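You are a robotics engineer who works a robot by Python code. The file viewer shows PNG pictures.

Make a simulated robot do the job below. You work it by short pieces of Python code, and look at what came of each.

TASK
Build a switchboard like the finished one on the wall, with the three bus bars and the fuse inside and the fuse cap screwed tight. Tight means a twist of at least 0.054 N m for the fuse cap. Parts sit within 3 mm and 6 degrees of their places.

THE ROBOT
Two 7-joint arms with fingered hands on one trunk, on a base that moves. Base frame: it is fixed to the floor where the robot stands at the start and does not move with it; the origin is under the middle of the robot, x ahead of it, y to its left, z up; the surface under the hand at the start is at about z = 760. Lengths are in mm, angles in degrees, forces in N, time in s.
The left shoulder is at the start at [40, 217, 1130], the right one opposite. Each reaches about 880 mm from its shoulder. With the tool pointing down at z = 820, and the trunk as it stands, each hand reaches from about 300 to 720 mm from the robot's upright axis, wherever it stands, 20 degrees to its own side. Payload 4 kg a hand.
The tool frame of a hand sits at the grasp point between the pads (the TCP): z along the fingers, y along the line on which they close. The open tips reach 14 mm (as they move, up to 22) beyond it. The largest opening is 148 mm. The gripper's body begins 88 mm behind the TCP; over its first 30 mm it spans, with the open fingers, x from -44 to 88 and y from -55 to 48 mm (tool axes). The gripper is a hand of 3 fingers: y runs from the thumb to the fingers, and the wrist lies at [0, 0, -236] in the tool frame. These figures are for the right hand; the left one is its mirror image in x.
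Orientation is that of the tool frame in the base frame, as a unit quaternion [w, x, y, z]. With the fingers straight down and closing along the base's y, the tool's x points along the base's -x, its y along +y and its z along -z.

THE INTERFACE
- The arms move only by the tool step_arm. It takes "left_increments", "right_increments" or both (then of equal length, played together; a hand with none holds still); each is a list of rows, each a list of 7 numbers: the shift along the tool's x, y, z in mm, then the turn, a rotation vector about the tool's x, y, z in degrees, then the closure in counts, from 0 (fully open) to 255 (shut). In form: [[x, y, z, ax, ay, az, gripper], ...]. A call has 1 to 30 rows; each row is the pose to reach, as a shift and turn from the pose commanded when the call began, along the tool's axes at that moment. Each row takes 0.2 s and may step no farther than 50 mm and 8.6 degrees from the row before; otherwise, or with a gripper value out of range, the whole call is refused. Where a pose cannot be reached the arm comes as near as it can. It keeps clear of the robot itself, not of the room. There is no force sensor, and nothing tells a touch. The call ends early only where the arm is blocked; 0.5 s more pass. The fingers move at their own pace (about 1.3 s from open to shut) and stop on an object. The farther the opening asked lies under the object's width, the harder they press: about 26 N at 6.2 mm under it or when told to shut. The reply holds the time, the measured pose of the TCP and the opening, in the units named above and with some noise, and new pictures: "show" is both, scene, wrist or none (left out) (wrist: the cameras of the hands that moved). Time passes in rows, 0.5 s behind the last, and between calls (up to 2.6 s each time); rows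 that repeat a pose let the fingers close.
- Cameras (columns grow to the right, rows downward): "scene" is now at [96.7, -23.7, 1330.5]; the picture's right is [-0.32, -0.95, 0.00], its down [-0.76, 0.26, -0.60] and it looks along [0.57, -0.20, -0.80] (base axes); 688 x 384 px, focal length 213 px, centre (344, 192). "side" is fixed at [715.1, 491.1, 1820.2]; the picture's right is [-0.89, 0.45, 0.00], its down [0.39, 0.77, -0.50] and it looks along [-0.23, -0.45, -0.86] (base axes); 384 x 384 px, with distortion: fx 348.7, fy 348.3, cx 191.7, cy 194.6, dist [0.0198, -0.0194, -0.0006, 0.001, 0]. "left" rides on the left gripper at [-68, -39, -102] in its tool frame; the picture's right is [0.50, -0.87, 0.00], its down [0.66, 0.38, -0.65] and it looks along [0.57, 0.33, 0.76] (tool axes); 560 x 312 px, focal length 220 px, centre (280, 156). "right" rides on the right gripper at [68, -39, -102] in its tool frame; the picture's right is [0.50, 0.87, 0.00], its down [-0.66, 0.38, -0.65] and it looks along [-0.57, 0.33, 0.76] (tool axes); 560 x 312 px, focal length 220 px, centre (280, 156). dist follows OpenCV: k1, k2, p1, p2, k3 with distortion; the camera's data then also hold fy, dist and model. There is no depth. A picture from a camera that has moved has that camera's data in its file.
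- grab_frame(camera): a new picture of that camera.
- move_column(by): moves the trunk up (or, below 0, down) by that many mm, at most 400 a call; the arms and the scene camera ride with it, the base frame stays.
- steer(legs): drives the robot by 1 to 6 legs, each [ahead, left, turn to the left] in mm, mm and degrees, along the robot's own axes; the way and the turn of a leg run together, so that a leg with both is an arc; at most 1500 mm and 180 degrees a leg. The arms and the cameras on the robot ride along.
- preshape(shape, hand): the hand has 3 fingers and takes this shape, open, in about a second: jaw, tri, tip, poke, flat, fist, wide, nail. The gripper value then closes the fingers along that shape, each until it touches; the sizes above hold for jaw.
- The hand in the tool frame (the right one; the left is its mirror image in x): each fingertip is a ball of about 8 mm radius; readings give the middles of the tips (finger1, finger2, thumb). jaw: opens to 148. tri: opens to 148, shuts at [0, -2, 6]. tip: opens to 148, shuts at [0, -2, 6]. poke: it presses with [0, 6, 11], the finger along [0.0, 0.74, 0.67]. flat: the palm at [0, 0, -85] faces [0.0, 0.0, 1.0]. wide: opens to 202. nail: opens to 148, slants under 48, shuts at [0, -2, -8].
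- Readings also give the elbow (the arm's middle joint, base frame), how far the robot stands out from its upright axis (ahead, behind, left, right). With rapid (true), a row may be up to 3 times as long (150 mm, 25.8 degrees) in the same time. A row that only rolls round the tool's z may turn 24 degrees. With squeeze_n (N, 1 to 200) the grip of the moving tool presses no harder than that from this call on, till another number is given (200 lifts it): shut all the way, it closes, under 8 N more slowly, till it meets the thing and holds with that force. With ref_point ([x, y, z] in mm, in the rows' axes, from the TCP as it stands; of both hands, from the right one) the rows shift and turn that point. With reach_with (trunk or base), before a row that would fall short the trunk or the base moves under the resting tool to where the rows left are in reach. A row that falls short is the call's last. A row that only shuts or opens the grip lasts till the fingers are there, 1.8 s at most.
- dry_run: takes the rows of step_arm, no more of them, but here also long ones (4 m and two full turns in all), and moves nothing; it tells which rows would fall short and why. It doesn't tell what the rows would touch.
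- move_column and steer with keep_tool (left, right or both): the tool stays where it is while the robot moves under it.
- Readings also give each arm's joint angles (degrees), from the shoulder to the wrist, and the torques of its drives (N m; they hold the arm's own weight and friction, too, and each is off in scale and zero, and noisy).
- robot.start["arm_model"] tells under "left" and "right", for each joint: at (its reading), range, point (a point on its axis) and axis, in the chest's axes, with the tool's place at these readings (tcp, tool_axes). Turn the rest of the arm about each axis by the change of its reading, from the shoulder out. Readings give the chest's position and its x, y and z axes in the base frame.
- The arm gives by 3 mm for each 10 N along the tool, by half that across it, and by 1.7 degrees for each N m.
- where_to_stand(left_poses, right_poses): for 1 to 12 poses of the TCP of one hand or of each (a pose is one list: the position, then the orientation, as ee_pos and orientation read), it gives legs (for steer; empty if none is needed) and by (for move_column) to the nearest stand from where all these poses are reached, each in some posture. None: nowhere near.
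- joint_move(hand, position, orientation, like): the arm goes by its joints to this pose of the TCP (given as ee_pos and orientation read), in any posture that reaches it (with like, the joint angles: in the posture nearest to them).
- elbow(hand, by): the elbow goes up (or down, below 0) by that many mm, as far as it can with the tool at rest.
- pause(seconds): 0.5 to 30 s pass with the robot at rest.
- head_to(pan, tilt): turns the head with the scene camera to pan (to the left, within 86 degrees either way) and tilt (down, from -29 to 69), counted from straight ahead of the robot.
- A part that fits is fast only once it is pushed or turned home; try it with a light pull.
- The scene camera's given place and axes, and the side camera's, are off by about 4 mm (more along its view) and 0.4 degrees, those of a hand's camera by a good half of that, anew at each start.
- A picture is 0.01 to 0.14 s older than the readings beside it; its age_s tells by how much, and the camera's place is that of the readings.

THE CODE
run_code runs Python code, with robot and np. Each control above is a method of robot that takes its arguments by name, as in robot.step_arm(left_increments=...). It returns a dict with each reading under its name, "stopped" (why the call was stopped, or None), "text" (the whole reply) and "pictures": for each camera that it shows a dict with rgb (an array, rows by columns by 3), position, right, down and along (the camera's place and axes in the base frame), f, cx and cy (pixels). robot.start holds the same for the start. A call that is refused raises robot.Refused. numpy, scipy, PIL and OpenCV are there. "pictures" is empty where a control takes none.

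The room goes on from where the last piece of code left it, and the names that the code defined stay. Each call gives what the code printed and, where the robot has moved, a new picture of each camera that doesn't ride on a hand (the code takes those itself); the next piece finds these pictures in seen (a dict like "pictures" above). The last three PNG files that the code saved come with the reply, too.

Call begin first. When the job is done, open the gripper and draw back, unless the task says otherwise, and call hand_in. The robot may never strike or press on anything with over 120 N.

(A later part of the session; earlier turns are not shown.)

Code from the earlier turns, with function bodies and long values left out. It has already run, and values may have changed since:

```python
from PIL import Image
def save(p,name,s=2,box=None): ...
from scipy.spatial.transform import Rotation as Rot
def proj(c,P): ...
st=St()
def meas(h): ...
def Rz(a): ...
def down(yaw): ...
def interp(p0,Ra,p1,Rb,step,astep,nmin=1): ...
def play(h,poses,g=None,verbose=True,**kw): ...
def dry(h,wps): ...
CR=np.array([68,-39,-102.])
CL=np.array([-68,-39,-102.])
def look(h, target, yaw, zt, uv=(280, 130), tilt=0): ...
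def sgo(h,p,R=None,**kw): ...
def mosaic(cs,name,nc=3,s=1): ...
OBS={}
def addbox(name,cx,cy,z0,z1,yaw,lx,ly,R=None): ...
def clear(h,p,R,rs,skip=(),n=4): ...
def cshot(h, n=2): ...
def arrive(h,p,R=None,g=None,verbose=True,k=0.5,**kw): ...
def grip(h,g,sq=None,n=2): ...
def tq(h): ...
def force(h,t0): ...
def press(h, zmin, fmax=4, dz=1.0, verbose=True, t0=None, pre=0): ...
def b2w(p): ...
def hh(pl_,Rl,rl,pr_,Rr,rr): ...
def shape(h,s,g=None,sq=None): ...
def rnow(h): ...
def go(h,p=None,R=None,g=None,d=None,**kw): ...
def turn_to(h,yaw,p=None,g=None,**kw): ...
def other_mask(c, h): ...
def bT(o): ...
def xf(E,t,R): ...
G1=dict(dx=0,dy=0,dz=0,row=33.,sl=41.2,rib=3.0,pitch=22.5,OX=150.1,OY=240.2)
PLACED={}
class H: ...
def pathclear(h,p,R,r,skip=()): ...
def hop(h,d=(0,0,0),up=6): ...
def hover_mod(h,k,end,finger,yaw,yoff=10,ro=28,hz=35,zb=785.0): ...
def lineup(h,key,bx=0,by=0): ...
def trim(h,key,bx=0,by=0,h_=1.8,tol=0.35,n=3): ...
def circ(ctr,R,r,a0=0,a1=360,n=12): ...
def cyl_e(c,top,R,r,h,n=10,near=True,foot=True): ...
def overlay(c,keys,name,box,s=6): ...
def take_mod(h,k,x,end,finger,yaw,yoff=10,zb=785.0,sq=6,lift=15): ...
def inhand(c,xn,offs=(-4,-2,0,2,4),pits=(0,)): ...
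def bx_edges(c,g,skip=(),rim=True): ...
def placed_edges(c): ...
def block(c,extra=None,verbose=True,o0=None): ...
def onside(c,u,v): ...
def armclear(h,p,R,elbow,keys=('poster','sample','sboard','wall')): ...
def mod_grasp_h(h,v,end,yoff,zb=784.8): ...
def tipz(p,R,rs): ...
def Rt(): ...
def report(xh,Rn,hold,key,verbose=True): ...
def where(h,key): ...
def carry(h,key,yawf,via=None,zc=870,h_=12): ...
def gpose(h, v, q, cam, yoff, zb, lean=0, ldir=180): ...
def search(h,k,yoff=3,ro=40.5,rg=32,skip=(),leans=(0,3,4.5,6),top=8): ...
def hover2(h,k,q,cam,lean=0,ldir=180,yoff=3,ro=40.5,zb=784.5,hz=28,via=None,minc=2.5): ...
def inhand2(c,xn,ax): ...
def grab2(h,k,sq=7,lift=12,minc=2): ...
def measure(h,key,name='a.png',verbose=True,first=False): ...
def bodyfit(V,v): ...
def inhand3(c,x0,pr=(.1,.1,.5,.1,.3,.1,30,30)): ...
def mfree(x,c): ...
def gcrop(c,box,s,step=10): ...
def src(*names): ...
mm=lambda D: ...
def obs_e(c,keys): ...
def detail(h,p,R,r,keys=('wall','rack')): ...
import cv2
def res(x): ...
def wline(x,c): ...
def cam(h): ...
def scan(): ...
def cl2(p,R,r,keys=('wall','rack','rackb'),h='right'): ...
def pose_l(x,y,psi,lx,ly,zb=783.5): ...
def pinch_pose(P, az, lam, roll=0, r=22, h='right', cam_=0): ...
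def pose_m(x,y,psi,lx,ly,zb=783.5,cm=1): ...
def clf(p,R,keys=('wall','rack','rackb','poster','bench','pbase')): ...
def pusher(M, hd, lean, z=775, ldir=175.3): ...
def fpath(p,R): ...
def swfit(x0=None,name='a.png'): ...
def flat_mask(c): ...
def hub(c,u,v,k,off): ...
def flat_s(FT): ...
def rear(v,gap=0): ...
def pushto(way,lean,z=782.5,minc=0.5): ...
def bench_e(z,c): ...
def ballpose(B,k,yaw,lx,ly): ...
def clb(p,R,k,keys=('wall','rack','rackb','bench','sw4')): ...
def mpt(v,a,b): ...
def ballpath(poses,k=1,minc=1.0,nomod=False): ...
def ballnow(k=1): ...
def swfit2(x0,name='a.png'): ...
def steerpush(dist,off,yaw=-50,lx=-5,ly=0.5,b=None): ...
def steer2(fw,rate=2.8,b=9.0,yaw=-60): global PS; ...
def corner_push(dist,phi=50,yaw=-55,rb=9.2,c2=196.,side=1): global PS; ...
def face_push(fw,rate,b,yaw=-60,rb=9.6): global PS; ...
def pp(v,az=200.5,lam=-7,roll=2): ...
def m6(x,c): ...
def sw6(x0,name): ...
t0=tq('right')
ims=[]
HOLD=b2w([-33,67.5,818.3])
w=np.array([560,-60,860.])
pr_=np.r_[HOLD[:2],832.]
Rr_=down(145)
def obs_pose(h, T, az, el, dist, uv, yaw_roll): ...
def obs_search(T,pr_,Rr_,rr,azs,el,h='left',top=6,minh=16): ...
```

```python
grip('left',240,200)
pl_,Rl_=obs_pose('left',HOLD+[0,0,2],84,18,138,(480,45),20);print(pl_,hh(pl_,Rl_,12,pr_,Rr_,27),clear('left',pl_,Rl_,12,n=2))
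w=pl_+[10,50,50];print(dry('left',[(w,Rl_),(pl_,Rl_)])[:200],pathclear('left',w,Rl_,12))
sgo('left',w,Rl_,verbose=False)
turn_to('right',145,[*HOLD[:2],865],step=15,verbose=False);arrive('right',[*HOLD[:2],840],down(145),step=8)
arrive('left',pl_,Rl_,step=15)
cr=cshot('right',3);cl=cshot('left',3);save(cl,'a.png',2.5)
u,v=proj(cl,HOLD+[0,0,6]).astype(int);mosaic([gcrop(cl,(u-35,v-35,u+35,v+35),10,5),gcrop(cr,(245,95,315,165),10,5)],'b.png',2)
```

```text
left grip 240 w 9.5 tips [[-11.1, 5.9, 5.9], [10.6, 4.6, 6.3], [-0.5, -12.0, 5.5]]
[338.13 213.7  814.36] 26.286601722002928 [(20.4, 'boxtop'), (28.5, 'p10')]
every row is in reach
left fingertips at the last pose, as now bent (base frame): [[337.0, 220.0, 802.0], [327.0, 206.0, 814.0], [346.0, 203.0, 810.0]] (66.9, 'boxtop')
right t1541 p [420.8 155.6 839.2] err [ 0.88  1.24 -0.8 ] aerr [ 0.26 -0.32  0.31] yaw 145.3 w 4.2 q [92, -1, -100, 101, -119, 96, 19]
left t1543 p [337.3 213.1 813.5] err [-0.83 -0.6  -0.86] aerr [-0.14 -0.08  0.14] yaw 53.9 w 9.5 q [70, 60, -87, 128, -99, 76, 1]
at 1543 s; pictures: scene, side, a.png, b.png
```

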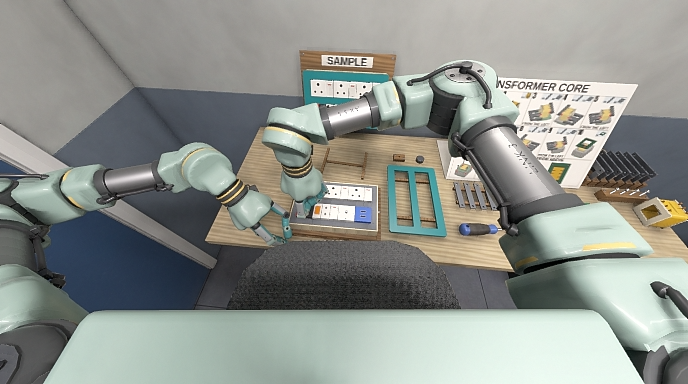

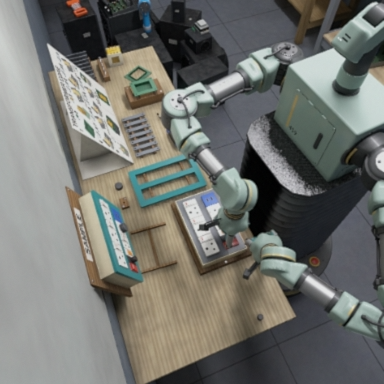

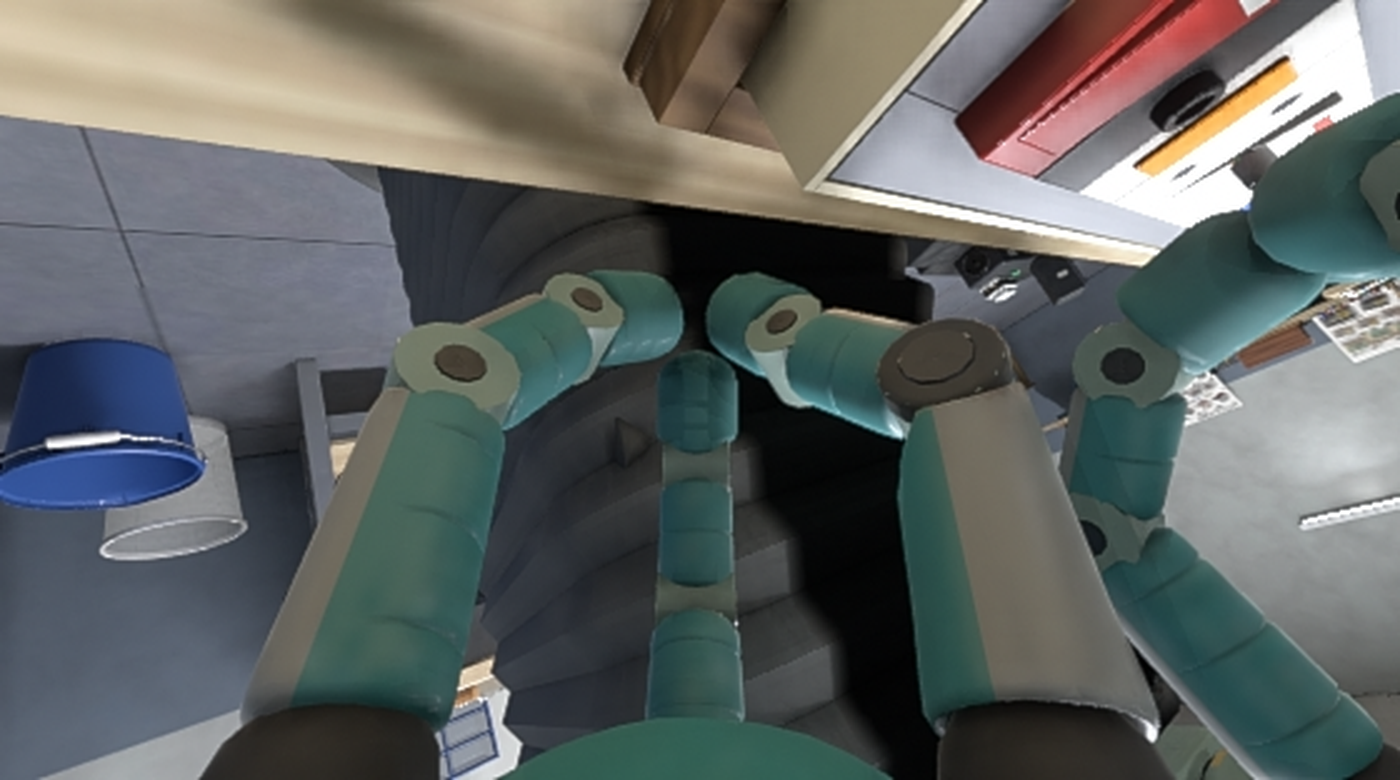

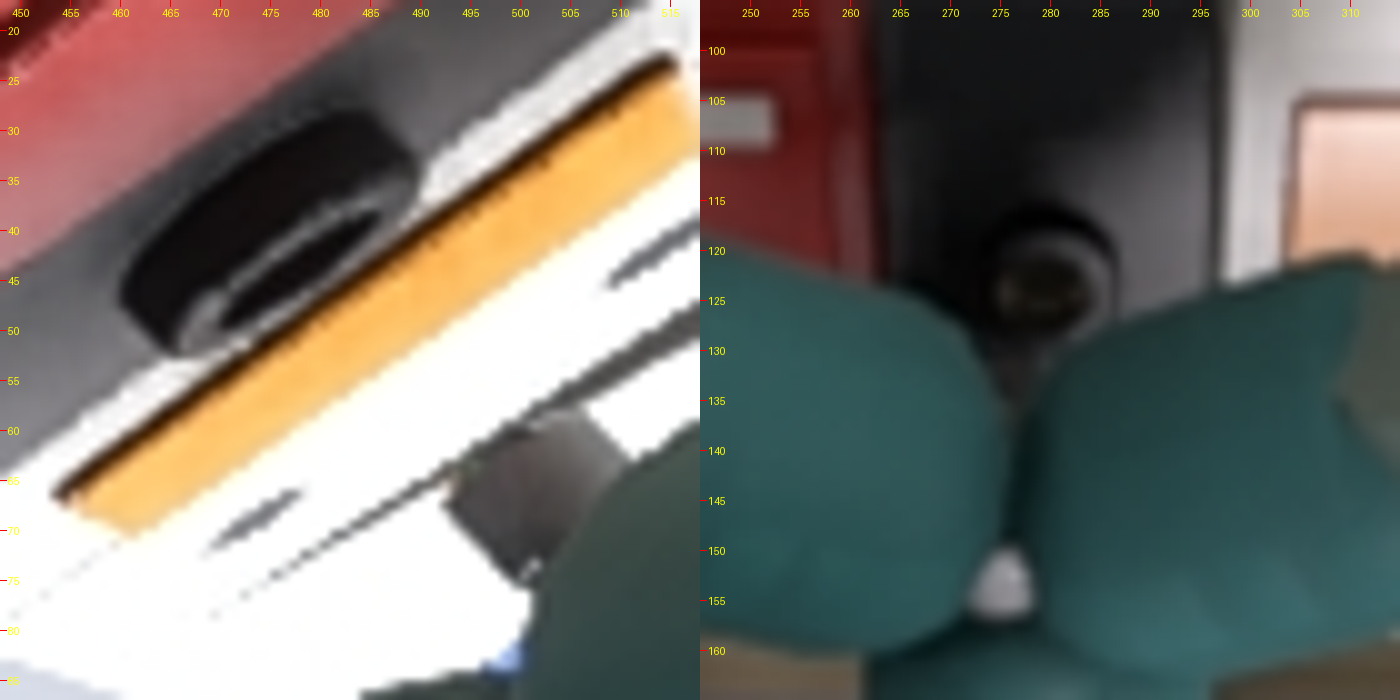

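```python
from PIL import ImageDraw
def vview(c,T,w=14,h0=-8,h1=22,s=24,gam=0.8):
    T=np.asarray(T,float);e=c['position']-T;e[2]=0;e/=np.linalg.norm(e);r=np.cross([0,0,1.],e)
    a=(np.arange(int(2*w*s))+.5)/s-w;b=h1-(np.arange(int((h1-h0)*s))+.5)/s
    P=T+a[None,:,None]*r+b[:,None,None]*np.array([0,0,1.]);uv=(proj(c,P)-0.5).astype(np.float32)
    im=cv2.remap(c['rgb'],uv[...,0],uv[...,1],cv2.INTER_CUBIC);im=Image.fromarray((255*(im/255.)**gam).astype(np.uint8));d=ImageDraw.Draw(im)
    for k in range(-int(w),int(w)+1):
        d.line([((k+w)*s,0),((k+w)*s,10 if k%5==0 else 5)],fill=(255,0,0))
        if k%2==0: d.text(((k+w)*s-4,12),str(k),fill=(255,0,255))
    for k in range(int(h0),int(h1)+1):
        d.line([(0,(h1-k)*s),(10 if k%5==0 else 5,(h1-k)*s)],fill=(255,0,0))
        if k%2==0: d.text((12,(h1-k)*s-5),str(k),fill=(255,0,255))
    for y in range(0,im.height,8): d.point([(w*s,y)],fill=(0,255,0))
    for x in range(0,im.width,8): d.point([(x,h1*s)],fill=(0,255,0))
    vview.r=r;return im
a=vview(cl,HOLD);print(vview.r);b=vview(cr,HOLD,h0=-10,h1=50,s=12,w=28,gam=0.55);print(vview.r)
mosaic([a,b],'a.png',2)
```

```text
[-0.99  0.11  0.  ]
[ 0.1  1.  -0. ]
at 1543 s; pictures: a.png
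```

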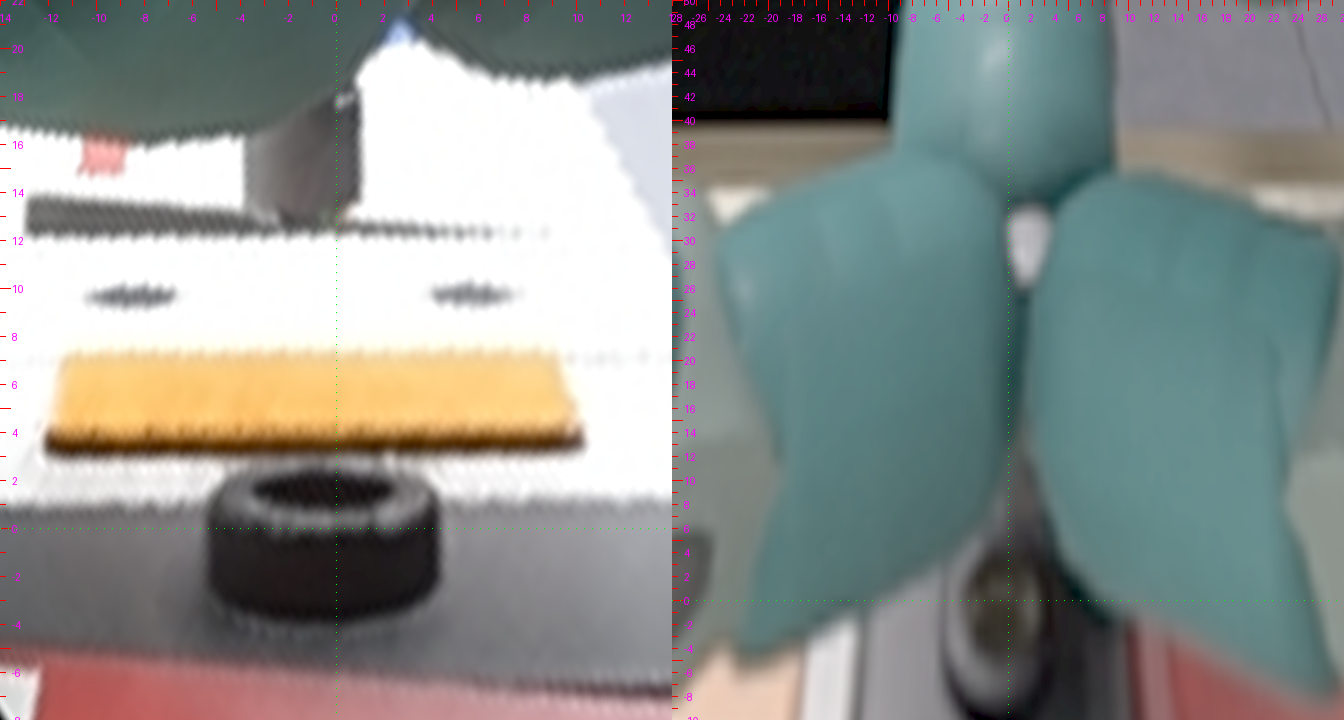

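```python
cr0=block(cshot('right',3));print(cr0['hold'][0],st.cmd['right'][0])
prn,Rrn=st.cmd['right']
O=obs_search(HOLD+[0,0,2],pr_,Rr_,27,(15,25,35),14,top=8)
```

```text
lock right [-0.03 -0.74 -0.45  0.07  0.71 -0.32] n 541 mad 0.12 inl 0.98
[419.17 155.02 839.94] [419.92 154.36 840.  ]
(111, 15, 160, (500, 90), 20, 17, 32, [592.0, 227.0, 1009.0])
(112, 15, 170, (500, 30), 20, 22, 38, [623.0, 247.0, 1002.0])
(112, 25, 170, (500, 30), 20, 20, 38, [604.0, 281.0, 1002.0])
(112, 35, 170, (60, 30), -40, 16, 47, [596.0, 286.0, 1007.0])
(112, 35, 170, (500, 30), 20, 21, 38, [579.0, 311.0, 1002.0])
(115, 15, 170, (500, 60), 20, 22, 35, [613.0, 239.0, 1007.0])
(115, 25, 170, (500, 60), 20, 19, 35, [595.0, 271.0, 1007.0])
(115, 35, 170, (500, 60), 20, 19, 35, [572.0, 299.0, 1007.0])
at 1543 s; pictures: none, as the robot has not moved
```

```python
def hpath(h,p,R):
    o='left' if h=='right' else 'right';po,Ro=st.cmd[o];p0,Ra=st.cmd[h]
    return min((hh(pp,RR,rnow(h),po,Ro,27) if h=='left' else hh(po,Ro,rnow(o),pp,RR,27)) for pp,RR in interp(p0,Ra,np.array(p,float),R,10,5))
OA=(pl_,Rl_);OB=obs_pose('left',HOLD+[0,0,2],20,14,172,(495,45),20)
def goobs(O):
    p0,R0_=st.cmd['left'];w1=p0+[0,45,25];w2=O[0]+[0,45,25]
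    for p,R in((w1,R0_),(w2,O[1]),O):
        k=hpath('left',p,R);pc=pathclear('left',p,R,12);print(round(k),pc);assert k>12 and pc[0]>8
        assert sgo('left',p,R,verbose=False,step=25,hold=1) is not None
    go('left',hold=1,verbose=False)
print(OB[0]);goobs(OB)
cl2_=cshot('left',3);save(cl2_,'b.png',2);a=vview(cl2_,HOLD);print(vview.r);a.save('a.png')
```

```text
[470.58 267.87 816.14]
34 (25.8, 'boxtop')
30 (49.8, 'boxtop')
24 (36.2, 'bench')
[-0.34  0.94  0.  ]
at 1549 s; pictures: scene, side, b.png, a.png
```

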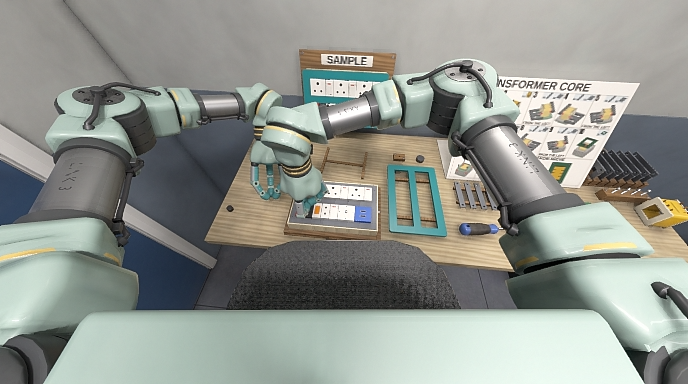

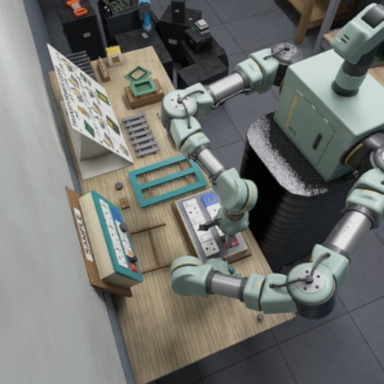

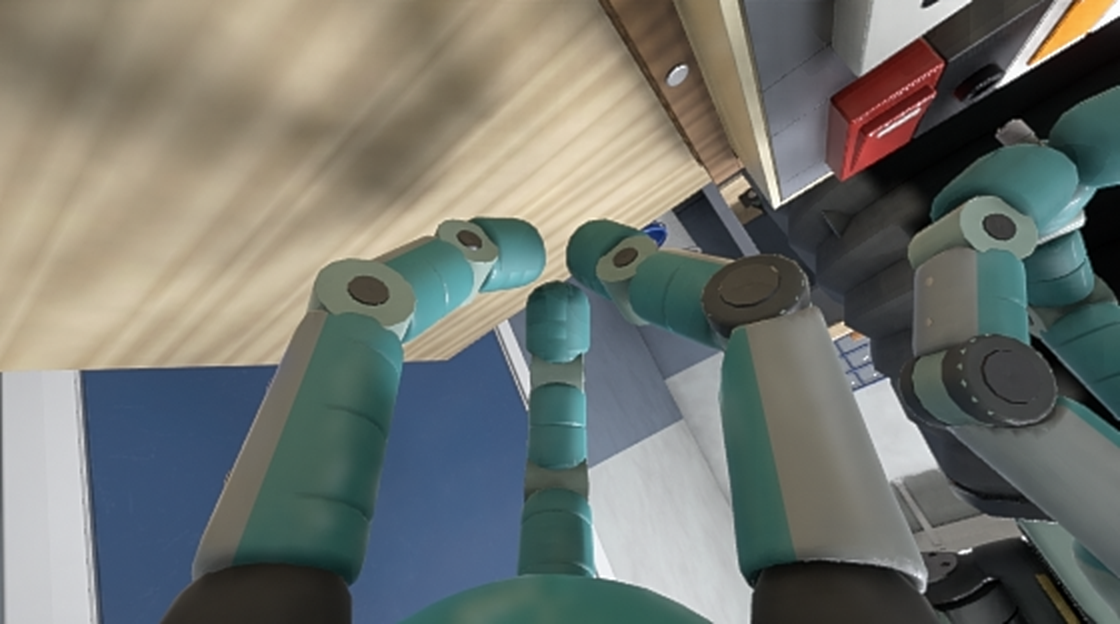

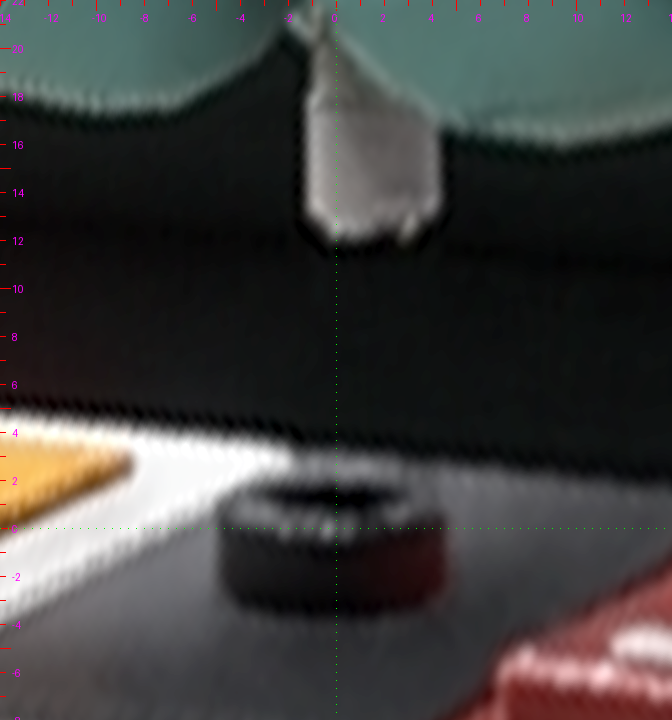

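```python
def lockp(h,n=2):
    c=cshot(h,n);o_='left' if c['hand']=='right' else 'right';m0=c['mask']|other_mask(c,o_)
    c1=dict(c);c1['role']=0;c2=dict(c);c2['role']=1
    def model(o,k): return xf(placed_edges(k) if k['role'] else bx_edges(k,G1,PLACED),*bT(o))
    return block(c,verbose=False)
P0=cr0['hold'][0].copy();PT=P0+[-1.15,-2.2,-9.4];print(cr0['hold'][0],PT)
pc=st.cmd['right'][0]+[-1.15,-2.2,-9.4];R=st.cmd['right'][1]
play('right',[(pc+[0,0,dz],R) for dz in(9,7,4.5,2,0,0,0)],verbose=False)
cr=lockp('right',3);print(cr['hold'][0]-PT,cr['o'])
cl2_=cshot('left',3);a=vview(cl2_,HOLD,h1=16,h0=-6,s=30,w=10,gam=0.65);a.save('a.png')
```

```text
[419.17 155.02 839.94] [418.02 152.82 830.54]
[0.71 0.16 0.65] [-0.54 -1.03 -0.89 -0.14  0.78 -0.24]
at 1551 s; pictures: scene, side, a.png
```

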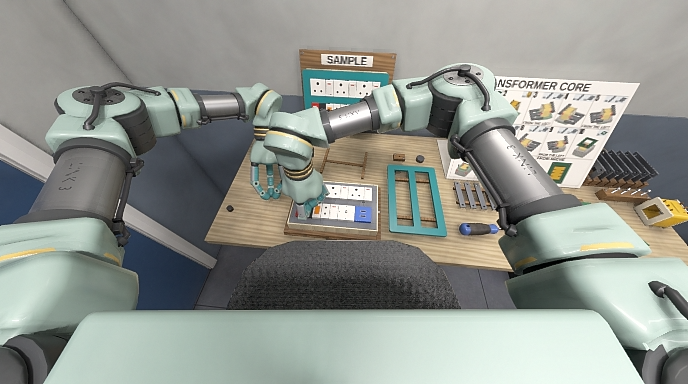

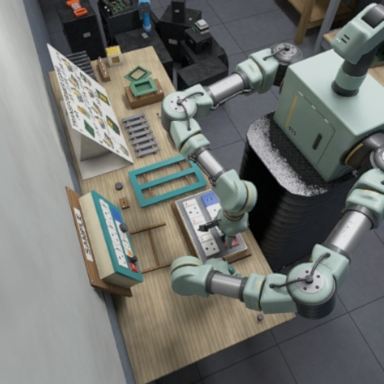

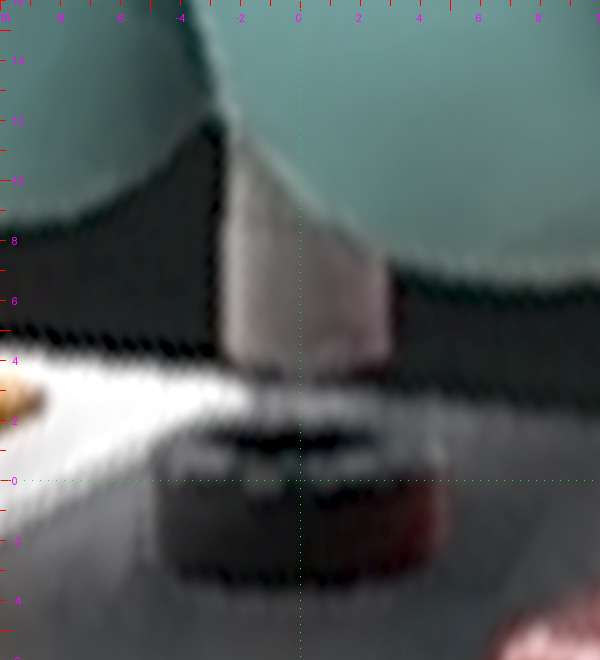

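```python
goobs(OA);cl=cshot('left',3);a=vview(cl,HOLD,h1=16,h0=-6,s=30,w=10,gam=0.8);a.save('a.png')
cr=lockp('right',3);print(cr['hold'][0]-PT,cr['o'])
```

```text
23 (42.5, 'bench')
31 (49.8, 'boxtop')
29 (20.4, 'boxtop')
[0.66 0.06 0.37] [-0.47 -0.92 -0.61 -0.11  0.72 -0.25]
at 1556 s; pictures: scene, side, a.png
```

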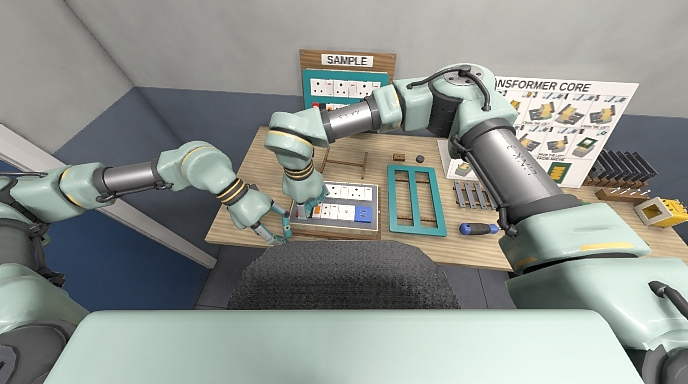

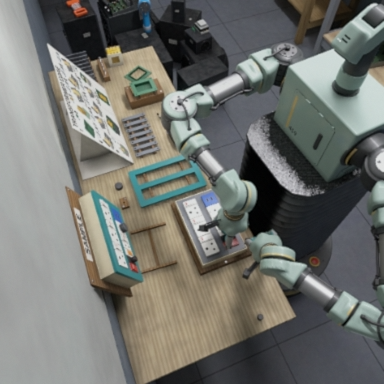

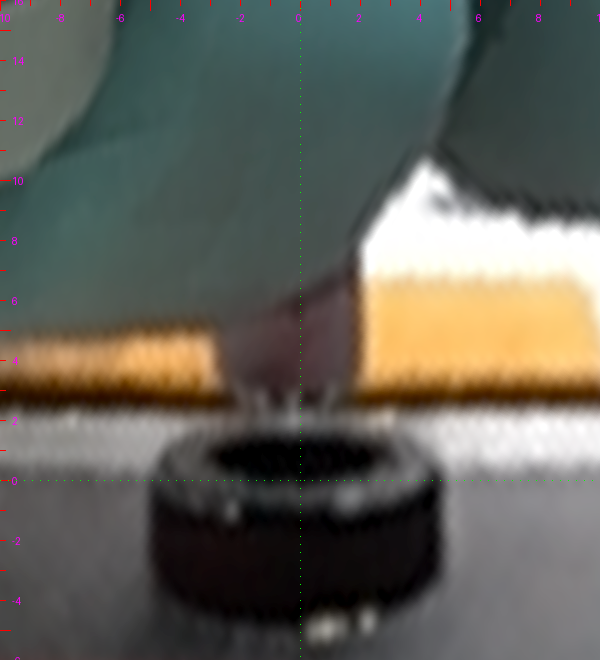

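```python
PT=cr['hold'][0]+[-0.35,-0.38,0]
def servo(h,PT,tol=0.22,n=5,up=4):
    for i in range(n+1):
        c=lockp(h,2);e=PT-c['hold'][0];print('err',e.round(2))
        if np.linalg.norm(e[:2])<tol or i==n: return c
        hop(h,[e[0]*0.6,e[1]*0.6,0],up=up)
cr=servo('right',PT,0.28)
t0=tq('right');ims=[];tops=[]
for k in range(4):
    go('right',d=[0,0,-1.3],verbose=False);F=force('right',t0);cr=lockp('right',1);cl=cshot('left',2)
    print((cr['hold'][0]-PT).round(2),F.round(1),st.last['right_fingertips']);ims.append(vview(cl,HOLD,h1=14,h0=-6,s=20,w=10));tops.append(gcrop(cr,(255,130,295,170),10,5))
    if F[2]>1.8: break
mosaic(ims+tops,'a.png',len(ims))
```

```text
err [-0.35 -0.38 -0.  ]
err [-0.53 -0.07 -0.42]
err [0.43 0.21 0.3 ]
err [ 0.36  0.55 -0.09]
err [-0.4  -0.09  0.28]
err [-0.59  0.33  0.02]
[-0.39 -0.27 -1.61] [ 0.1 -0.   0.4] [[6.0, 4.4, -9.5], [-6.2, 3.3, -8.5], [0.2, -11.5, -9.2]]
[-0.45 -0.29 -1.67] [0.1 0.1 0.3] [[6.0, 4.4, -9.5], [-6.2, 3.3, -8.5], [0.2, -11.5, -9.2]]
[-0.44 -0.36 -4.37] [ 0.2 -0.1 -0. ] [[6.0, 4.4, -9.5], [-6.2, 3.3, -8.5], [0.2, -11.5, -9.2]]
[-0.45 -0.21 -4.65] [ 0.3  0.2 -0.2] [[6.0, 4.4, -9.5], [-6.2, 3.3, -8.5], [0.2, -11.5, -9.2]]
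at 1563 s; pictures: scene, side, a.png
```

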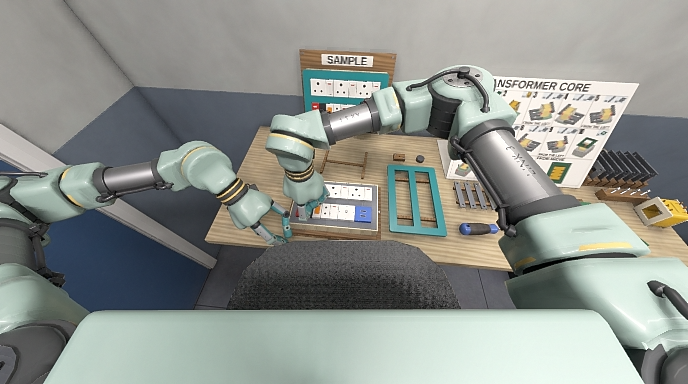

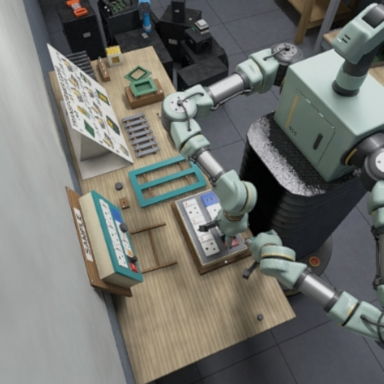

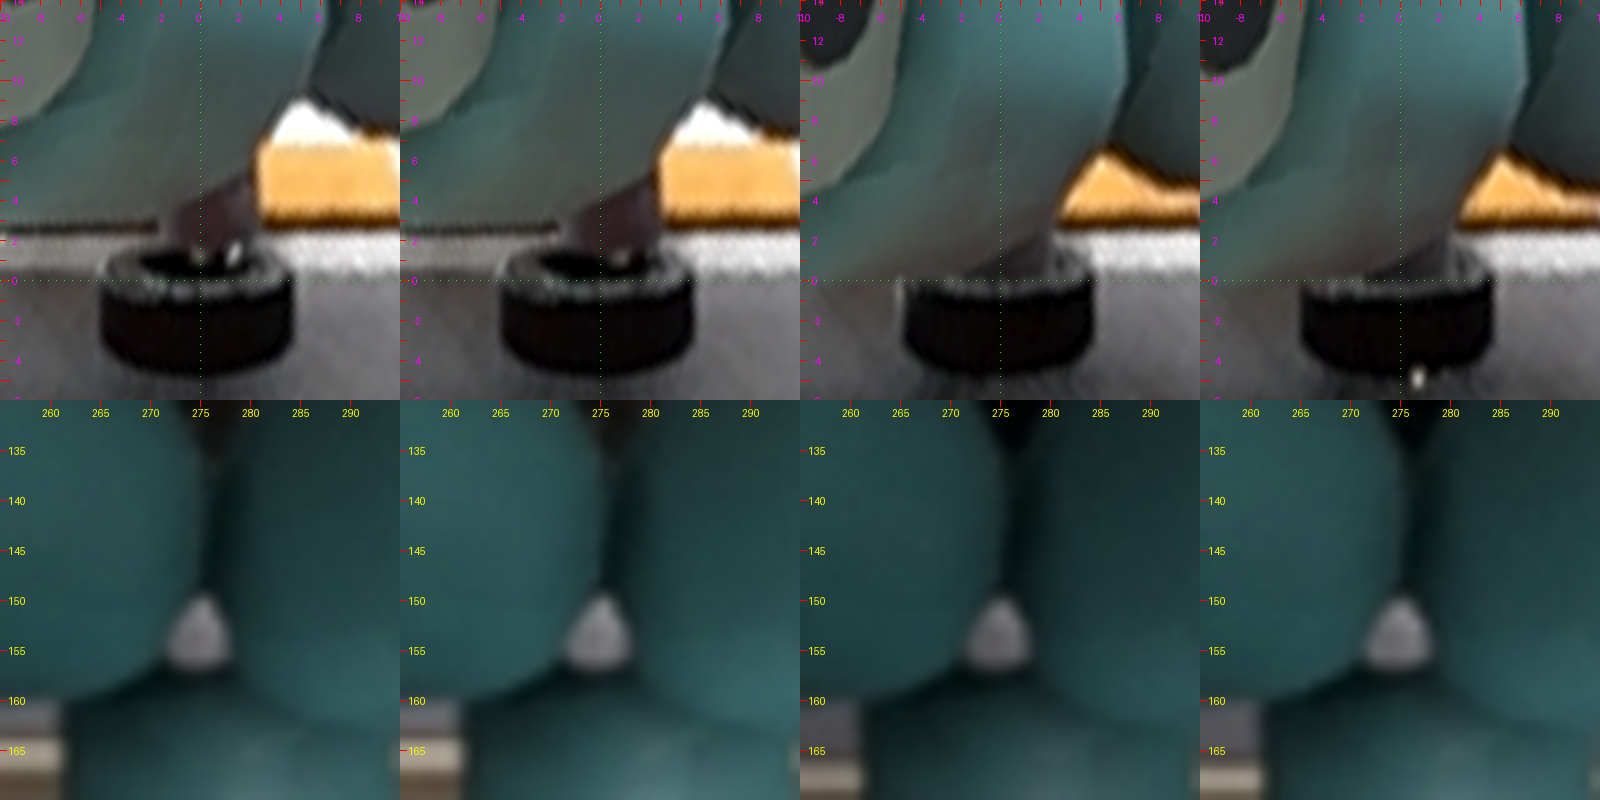

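```python
ims=[];tops=[]
for k in range(6):
    go('right',d=[0,0,-1.3],verbose=False);F=force('right',t0);cr=lockp('right',1);cl=cshot('left',2)
    print((cr['hold'][0]-PT).round(2),F.round(1),st.last['right_fingertips']);ims.append(vview(cl,HOLD,h1=14,h0=-6,s=15,w=10));tops.append(gcrop(cr,(255,130,295,170),7.5,5))
    if F[2]>1.5: break
mosaic(ims+tops,'a.png',len(ims));print(st.cmd['right'][0])
```

```text
[-0.19  0.38 -5.96] [ 0.4  0.1 -0.2] [[6.0, 4.4, -9.5], [-6.2, 3.3, -8.5], [0.2, -11.5, -9.2]]
[-0.27  0.34 -7.79] [0.  0.  0.2] [[7.2, 4.0, -8.7], [-6.2, 3.3, -8.5], [0.2, -11.5, -9.2]]
[-0.08  0.17 -9.05] [ 0.2  0.  -0.1] [[7.2, 4.0, -8.7], [-6.2, 3.3, -8.5], [0.2, -11.5, -9.2]]
[  0.03   0.04 -10.26] [ 0.1 -0.  -0. ] [[7.2, 4.0, -8.7], [-6.2, 3.3, -8.5], [0.2, -11.5, -9.2]]
[  0.05   0.04 -11.81] [-0.   0.1  0.1] [[7.2, 4.0, -8.7], [-6.2, 3.3, -8.5], [0.2, -11.5, -9.2]]
[ -0.01   0.56 -12.97] [0.1 0.1 1.9] [[6.0, 4.1, -8.9], [-6.2, 3.3, -8.5], [0.2, -11.5, -9.2]]
[418.47 152.29 817.6 ]
at 1566 s; pictures: scene, side, a.png
```

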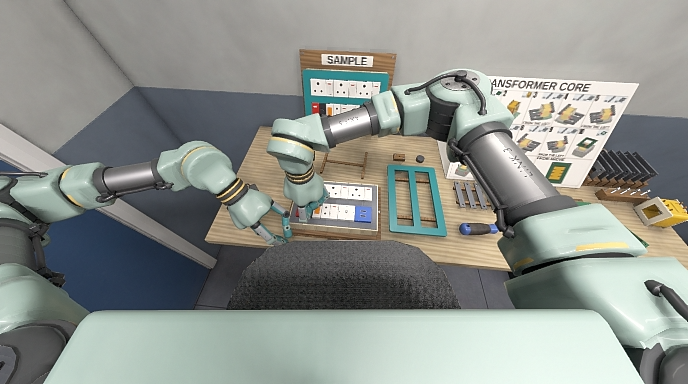

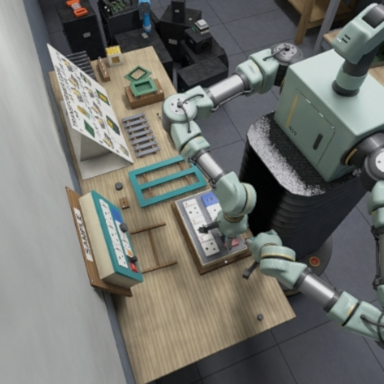

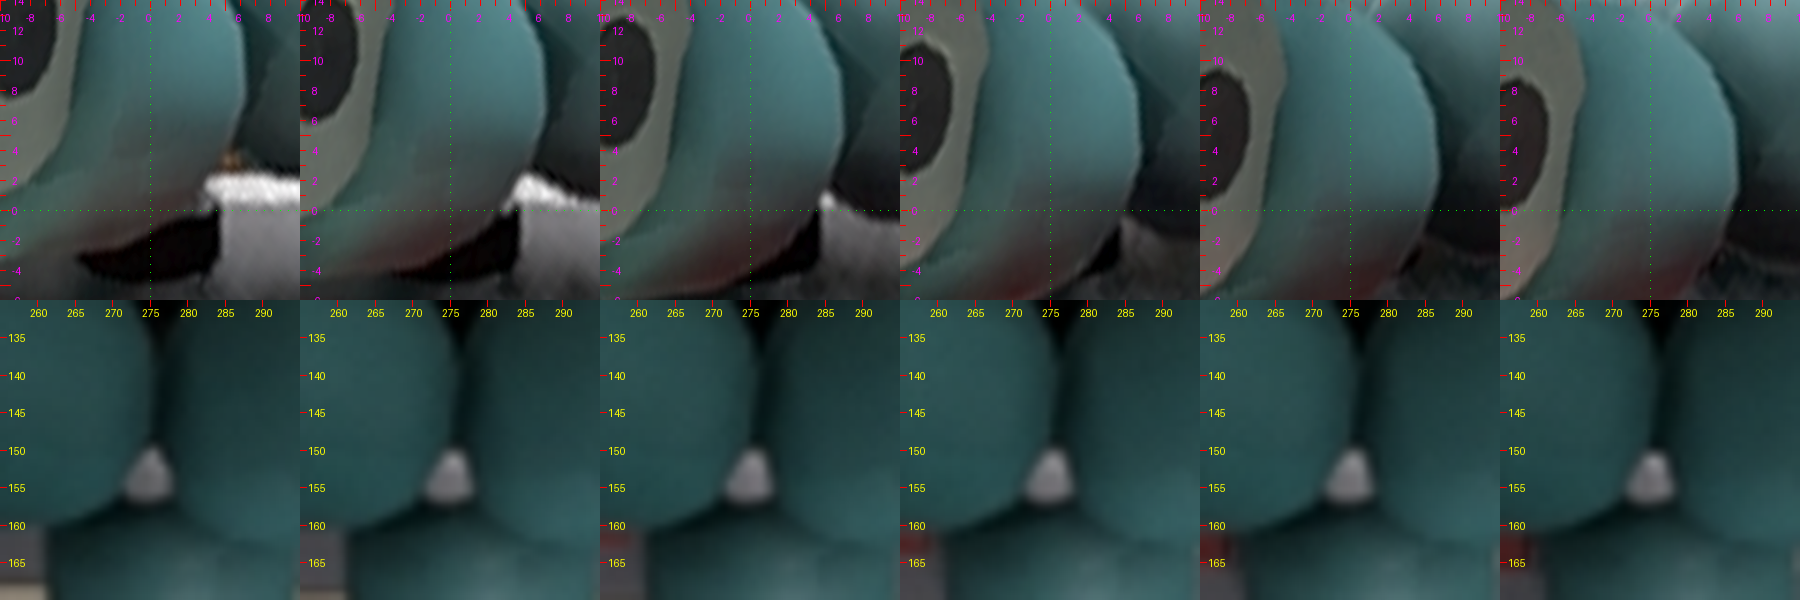

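```python
go('right',d=[0,0,2],verbose=False);grip('right',220,None,n=3)
go('right',d=[0,0,22],step=5,hold=1,verbose=False)
cl=cshot('left',3);cr=cshot('right',3)
mosaic([vview(cl,HOLD,h1=14,h0=-6,s=30,w=10),gcrop(cr,(258,103,298,143),15,5)],'a.png',2)
```

```text
right grip 220 w 19.7 tips [[15.9, 9.2, -7.3], [-15.4, 9.7, -7.9], [-0.4, -18.3, -7.5]]
at 1570 s; pictures: scene, side, a.png
```

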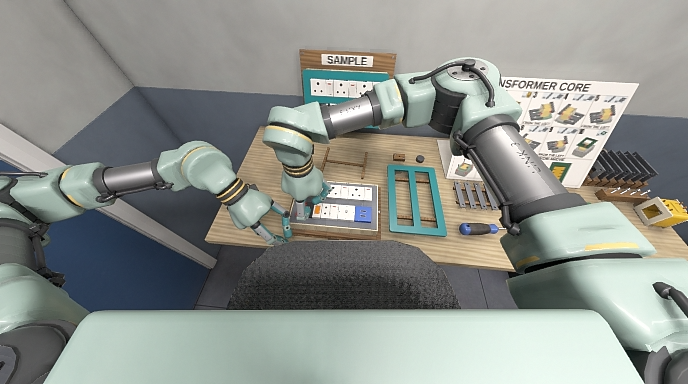

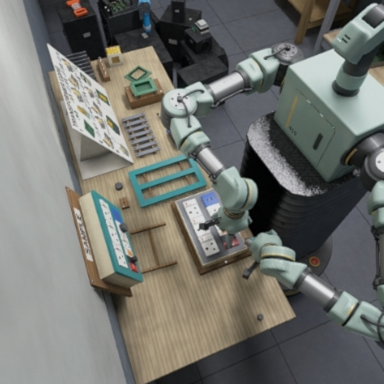

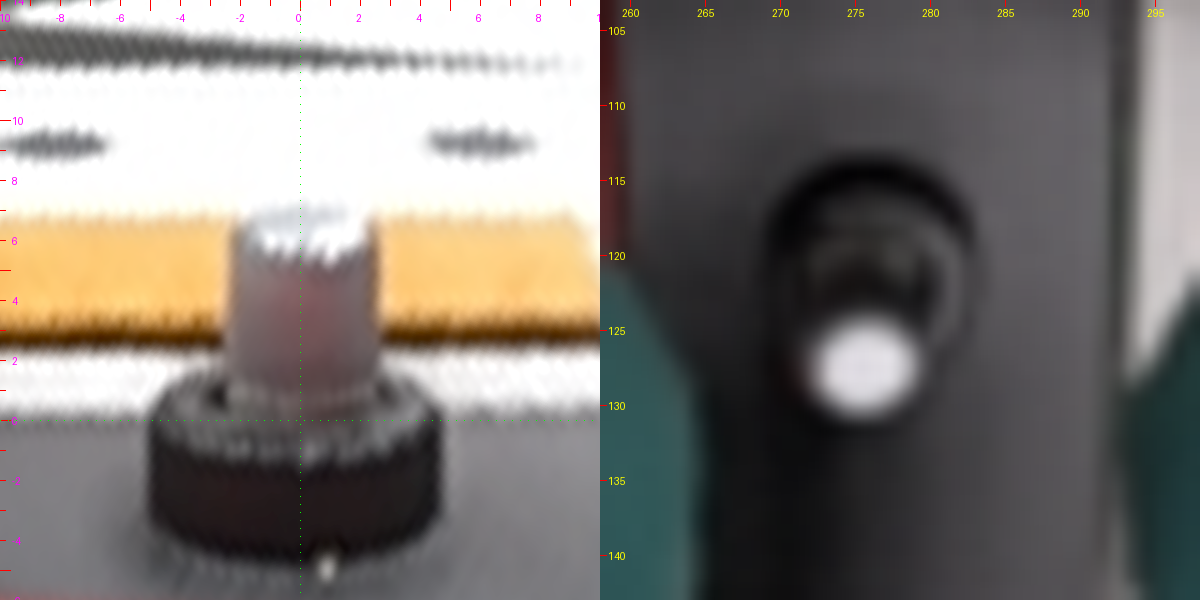

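```python
addbox('fuse2',HOLD[0],HOLD[1],818,825,0,5,5)
R=st.cmd['right'][1];w=np.array([445,105,885.]);print(hh(*st.cmd['left'],12,w,R,83));go('right',d=[0,0,20],verbose=False);go('right',w,verbose=False)
shape('right','tip');grip('right',255,200)
BOSS=np.array([PT[0]+ (R@[0,-2.4,0])[0],PT[1]+(R@[0,-2.4,0])[1],818.3]);print(BOSS,HOLD)
arrive('right',[*HOLD[:2],852],step=12);cr=lockp('right',2);print(cr['hold'][0]);cl=cshot('left',2)
mosaic([vview(cl,HOLD,h1=34,h0=-6,s=15,w=20),gcrop(cr,(258,95,298,135),15,5)],'a.png',2)
```

```text
80.50403484167379
right grip 255 w 0.0 tips [[5.3, 4.9, 6.0], [-5.8, 4.5, 6.1], [-0.1, -4.8, 5.6]]
[419.71 154.47 818.3 ] [419.92 154.36 818.3 ]
right t1580 p [420.5 152.7 852. ] err [ 0.58 -1.66  0.  ] aerr [ 0.07 -0.14  0.31] yaw 145.3 w 0.0 q [93, -1, -98, 101, -119, 97, 18]
[420.29 154.59 851.39]
at 1580 s; pictures: scene, side, a.png
```

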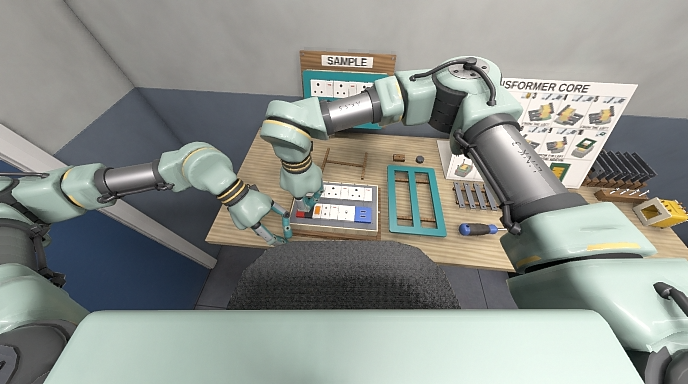

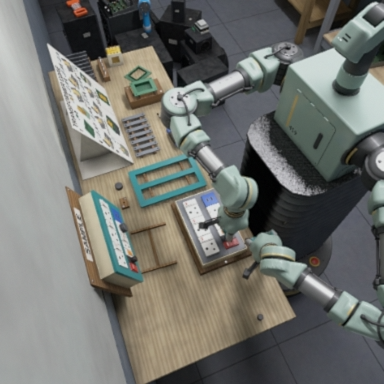

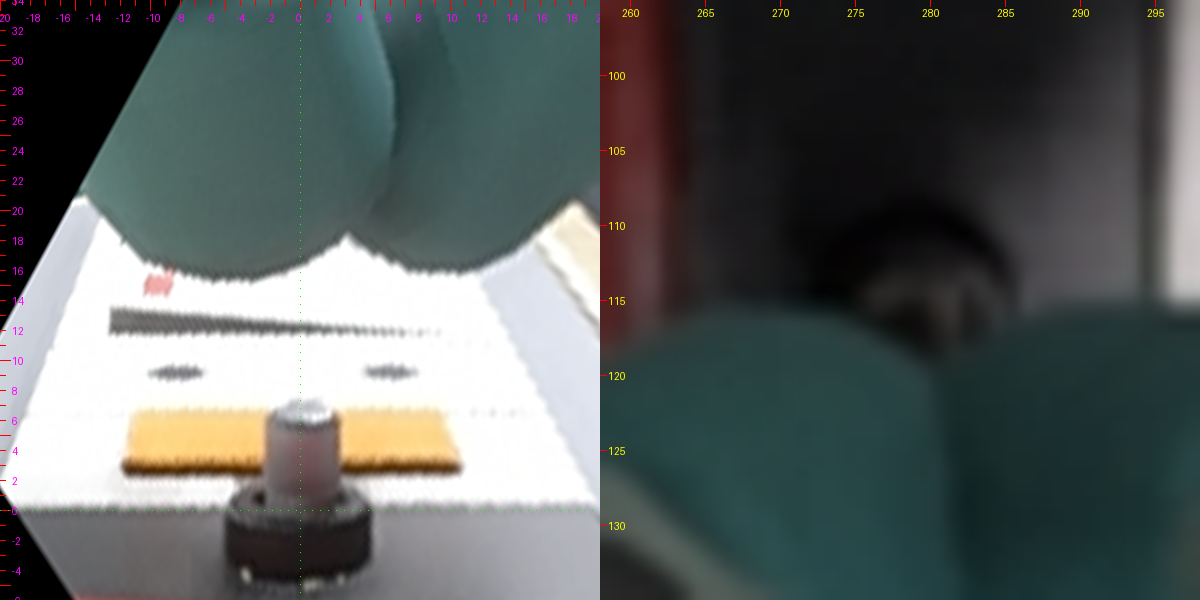

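```python
go('right',[HOLD[0]-0.3,HOLD[1]-0.1,844],step=4,verbose=False)
L=press('right',824,14,dz=1.25);cl1=cshot('left',2)
go('right',[HOLD[0],HOLD[1],852],step=5,hold=1,verbose=False);cl=cshot('left',3)
mosaic([vview(k,HOLD,h1=14,h0=-6,s=30,w=10) for k in(cl1,cl)],'a.png',2)
```

```text
cmd z, read z, fk z, F
 [[841.5 842.2 844.9  -0.1   0.1   0.1]
 [840.2 840.9 843.2  -0.    0.2   0.5]
 [839.  839.6 842.1  -0.    0.    0.1]
 [837.8 839.5 842.1  -0.    0.2   0.2]
 [836.5 838.5 841.1  -0.2   0.4   2.5]
 [835.2 838.  840.7   0.1   0.4   5. ]
 [834.  837.6 839.5   0.2   1.2   5.3]
 [832.8 837.4 839.6   0.3   0.4   7.4]
 [831.5 837.1 839.3   0.7   0.9   8.7]
 [830.2 836.4 839.4   0.3   0.7  11.6]
 [829.  836.1 838.9   1.1   1.2  13. ]
 [827.8 836.  839.    0.6   1.1  16. ]]
at 1590 s; pictures: scene, side, a.png
```

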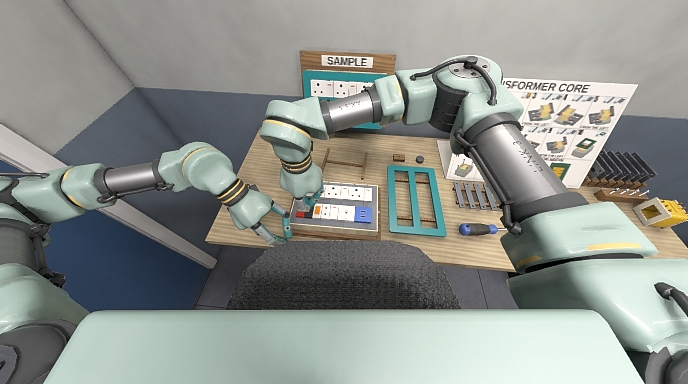

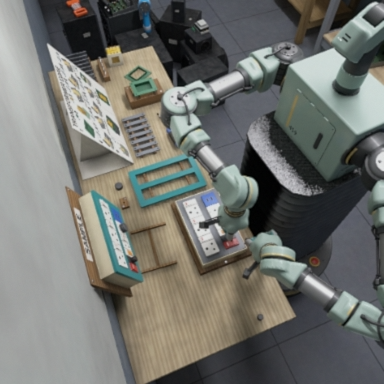

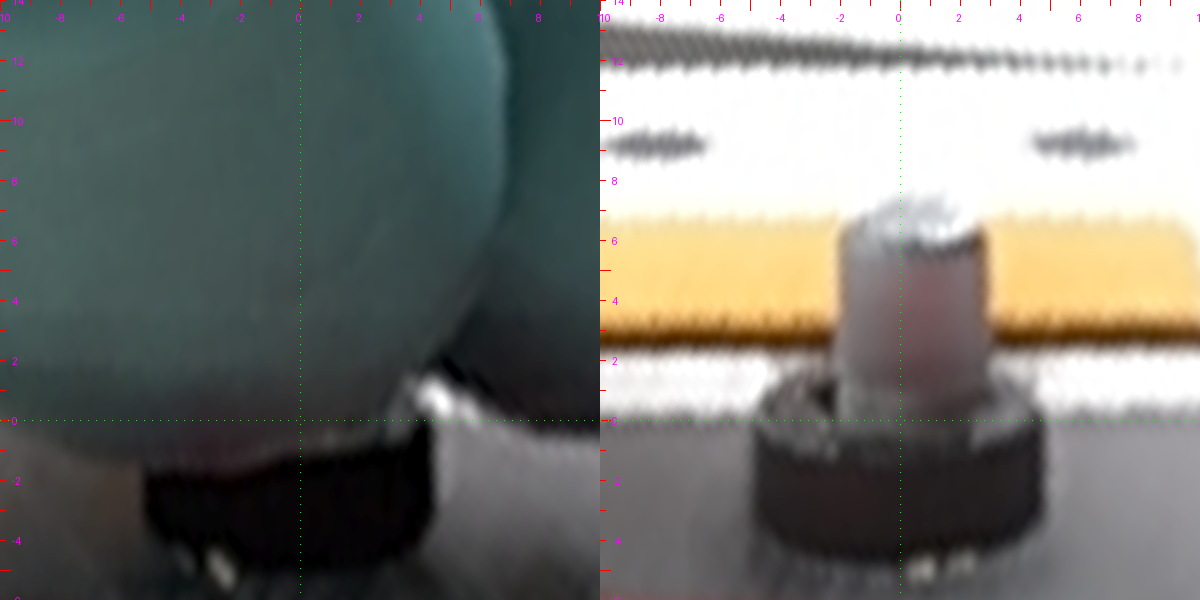

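```python
ims=[vview(cl,HOLD,h1=12,h0=-6,s=25,w=8)]
for dx in(2.0,-2.0):
    go('right',[HOLD[0]+dx,HOLD[1],846],step=4,verbose=False);go('right',[HOLD[0]+dx,HOLD[1],843],verbose=False)
    L=press('right',830,3,dz=1.25,verbose=False);print(L[-1].round(1))
    go('right',[HOLD[0]+dx,HOLD[1],852],step=5,hold=1,verbose=False);ims.append(vview(cshot('left',3),HOLD,h1=12,h0=-6,s=25,w=8))
mosaic(ims,'a.png',3)
```

```text
[836.8 838.9 842.9  -0.6  -0.1   4.7]
[835.5 839.9 843.4  -0.1  -0.1   7. ]
at 1600 s; pictures: scene, side, a.png
```

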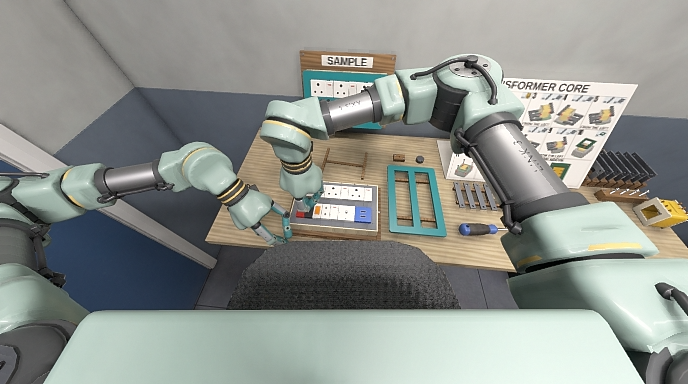

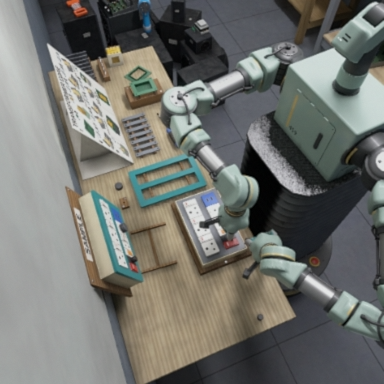

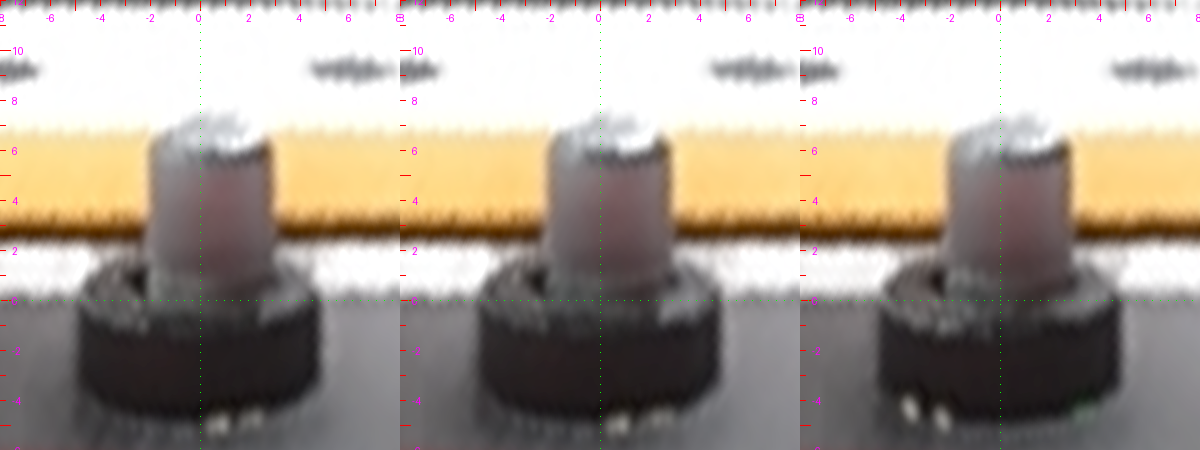

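```python
go('right',[HOLD[0]-18,HOLD[1]+1.5,850],step=6,verbose=False);go('right',[HOLD[0]-18,HOLD[1]+1.5,836.8],step=4,verbose=False)
go('right',d=[1.5,-0.12,0],verbose=False);t0=tq('right');ims=[]
for k in range(9):
    go('right',d=[1.5,-0.12,0],verbose=False);F=force('right',t0);print((st.cmd['right'][0]-HOLD).round(1),(meas('right')[0]-HOLD).round(1),F.round(1))
    if np.linalg.norm(F)>2.2: break
ims.append(vview(cshot('left',3),HOLD,h1=12,h0=-6,s=25,w=8))
go('right',d=[-6,0,2],verbose=False);go('right',d=[0,0,30],verbose=False);ims.append(vview(cshot('left',3),HOLD,h1=12,h0=-6,s=25,w=8));mosaic(ims,'a.png',2)
```

```text
[-15.    1.3  18.5] [-13.2  -0.1  20.6] [ 0.1  0.9 -2.7]
at 1606 s; pictures: scene, side, a.png
```

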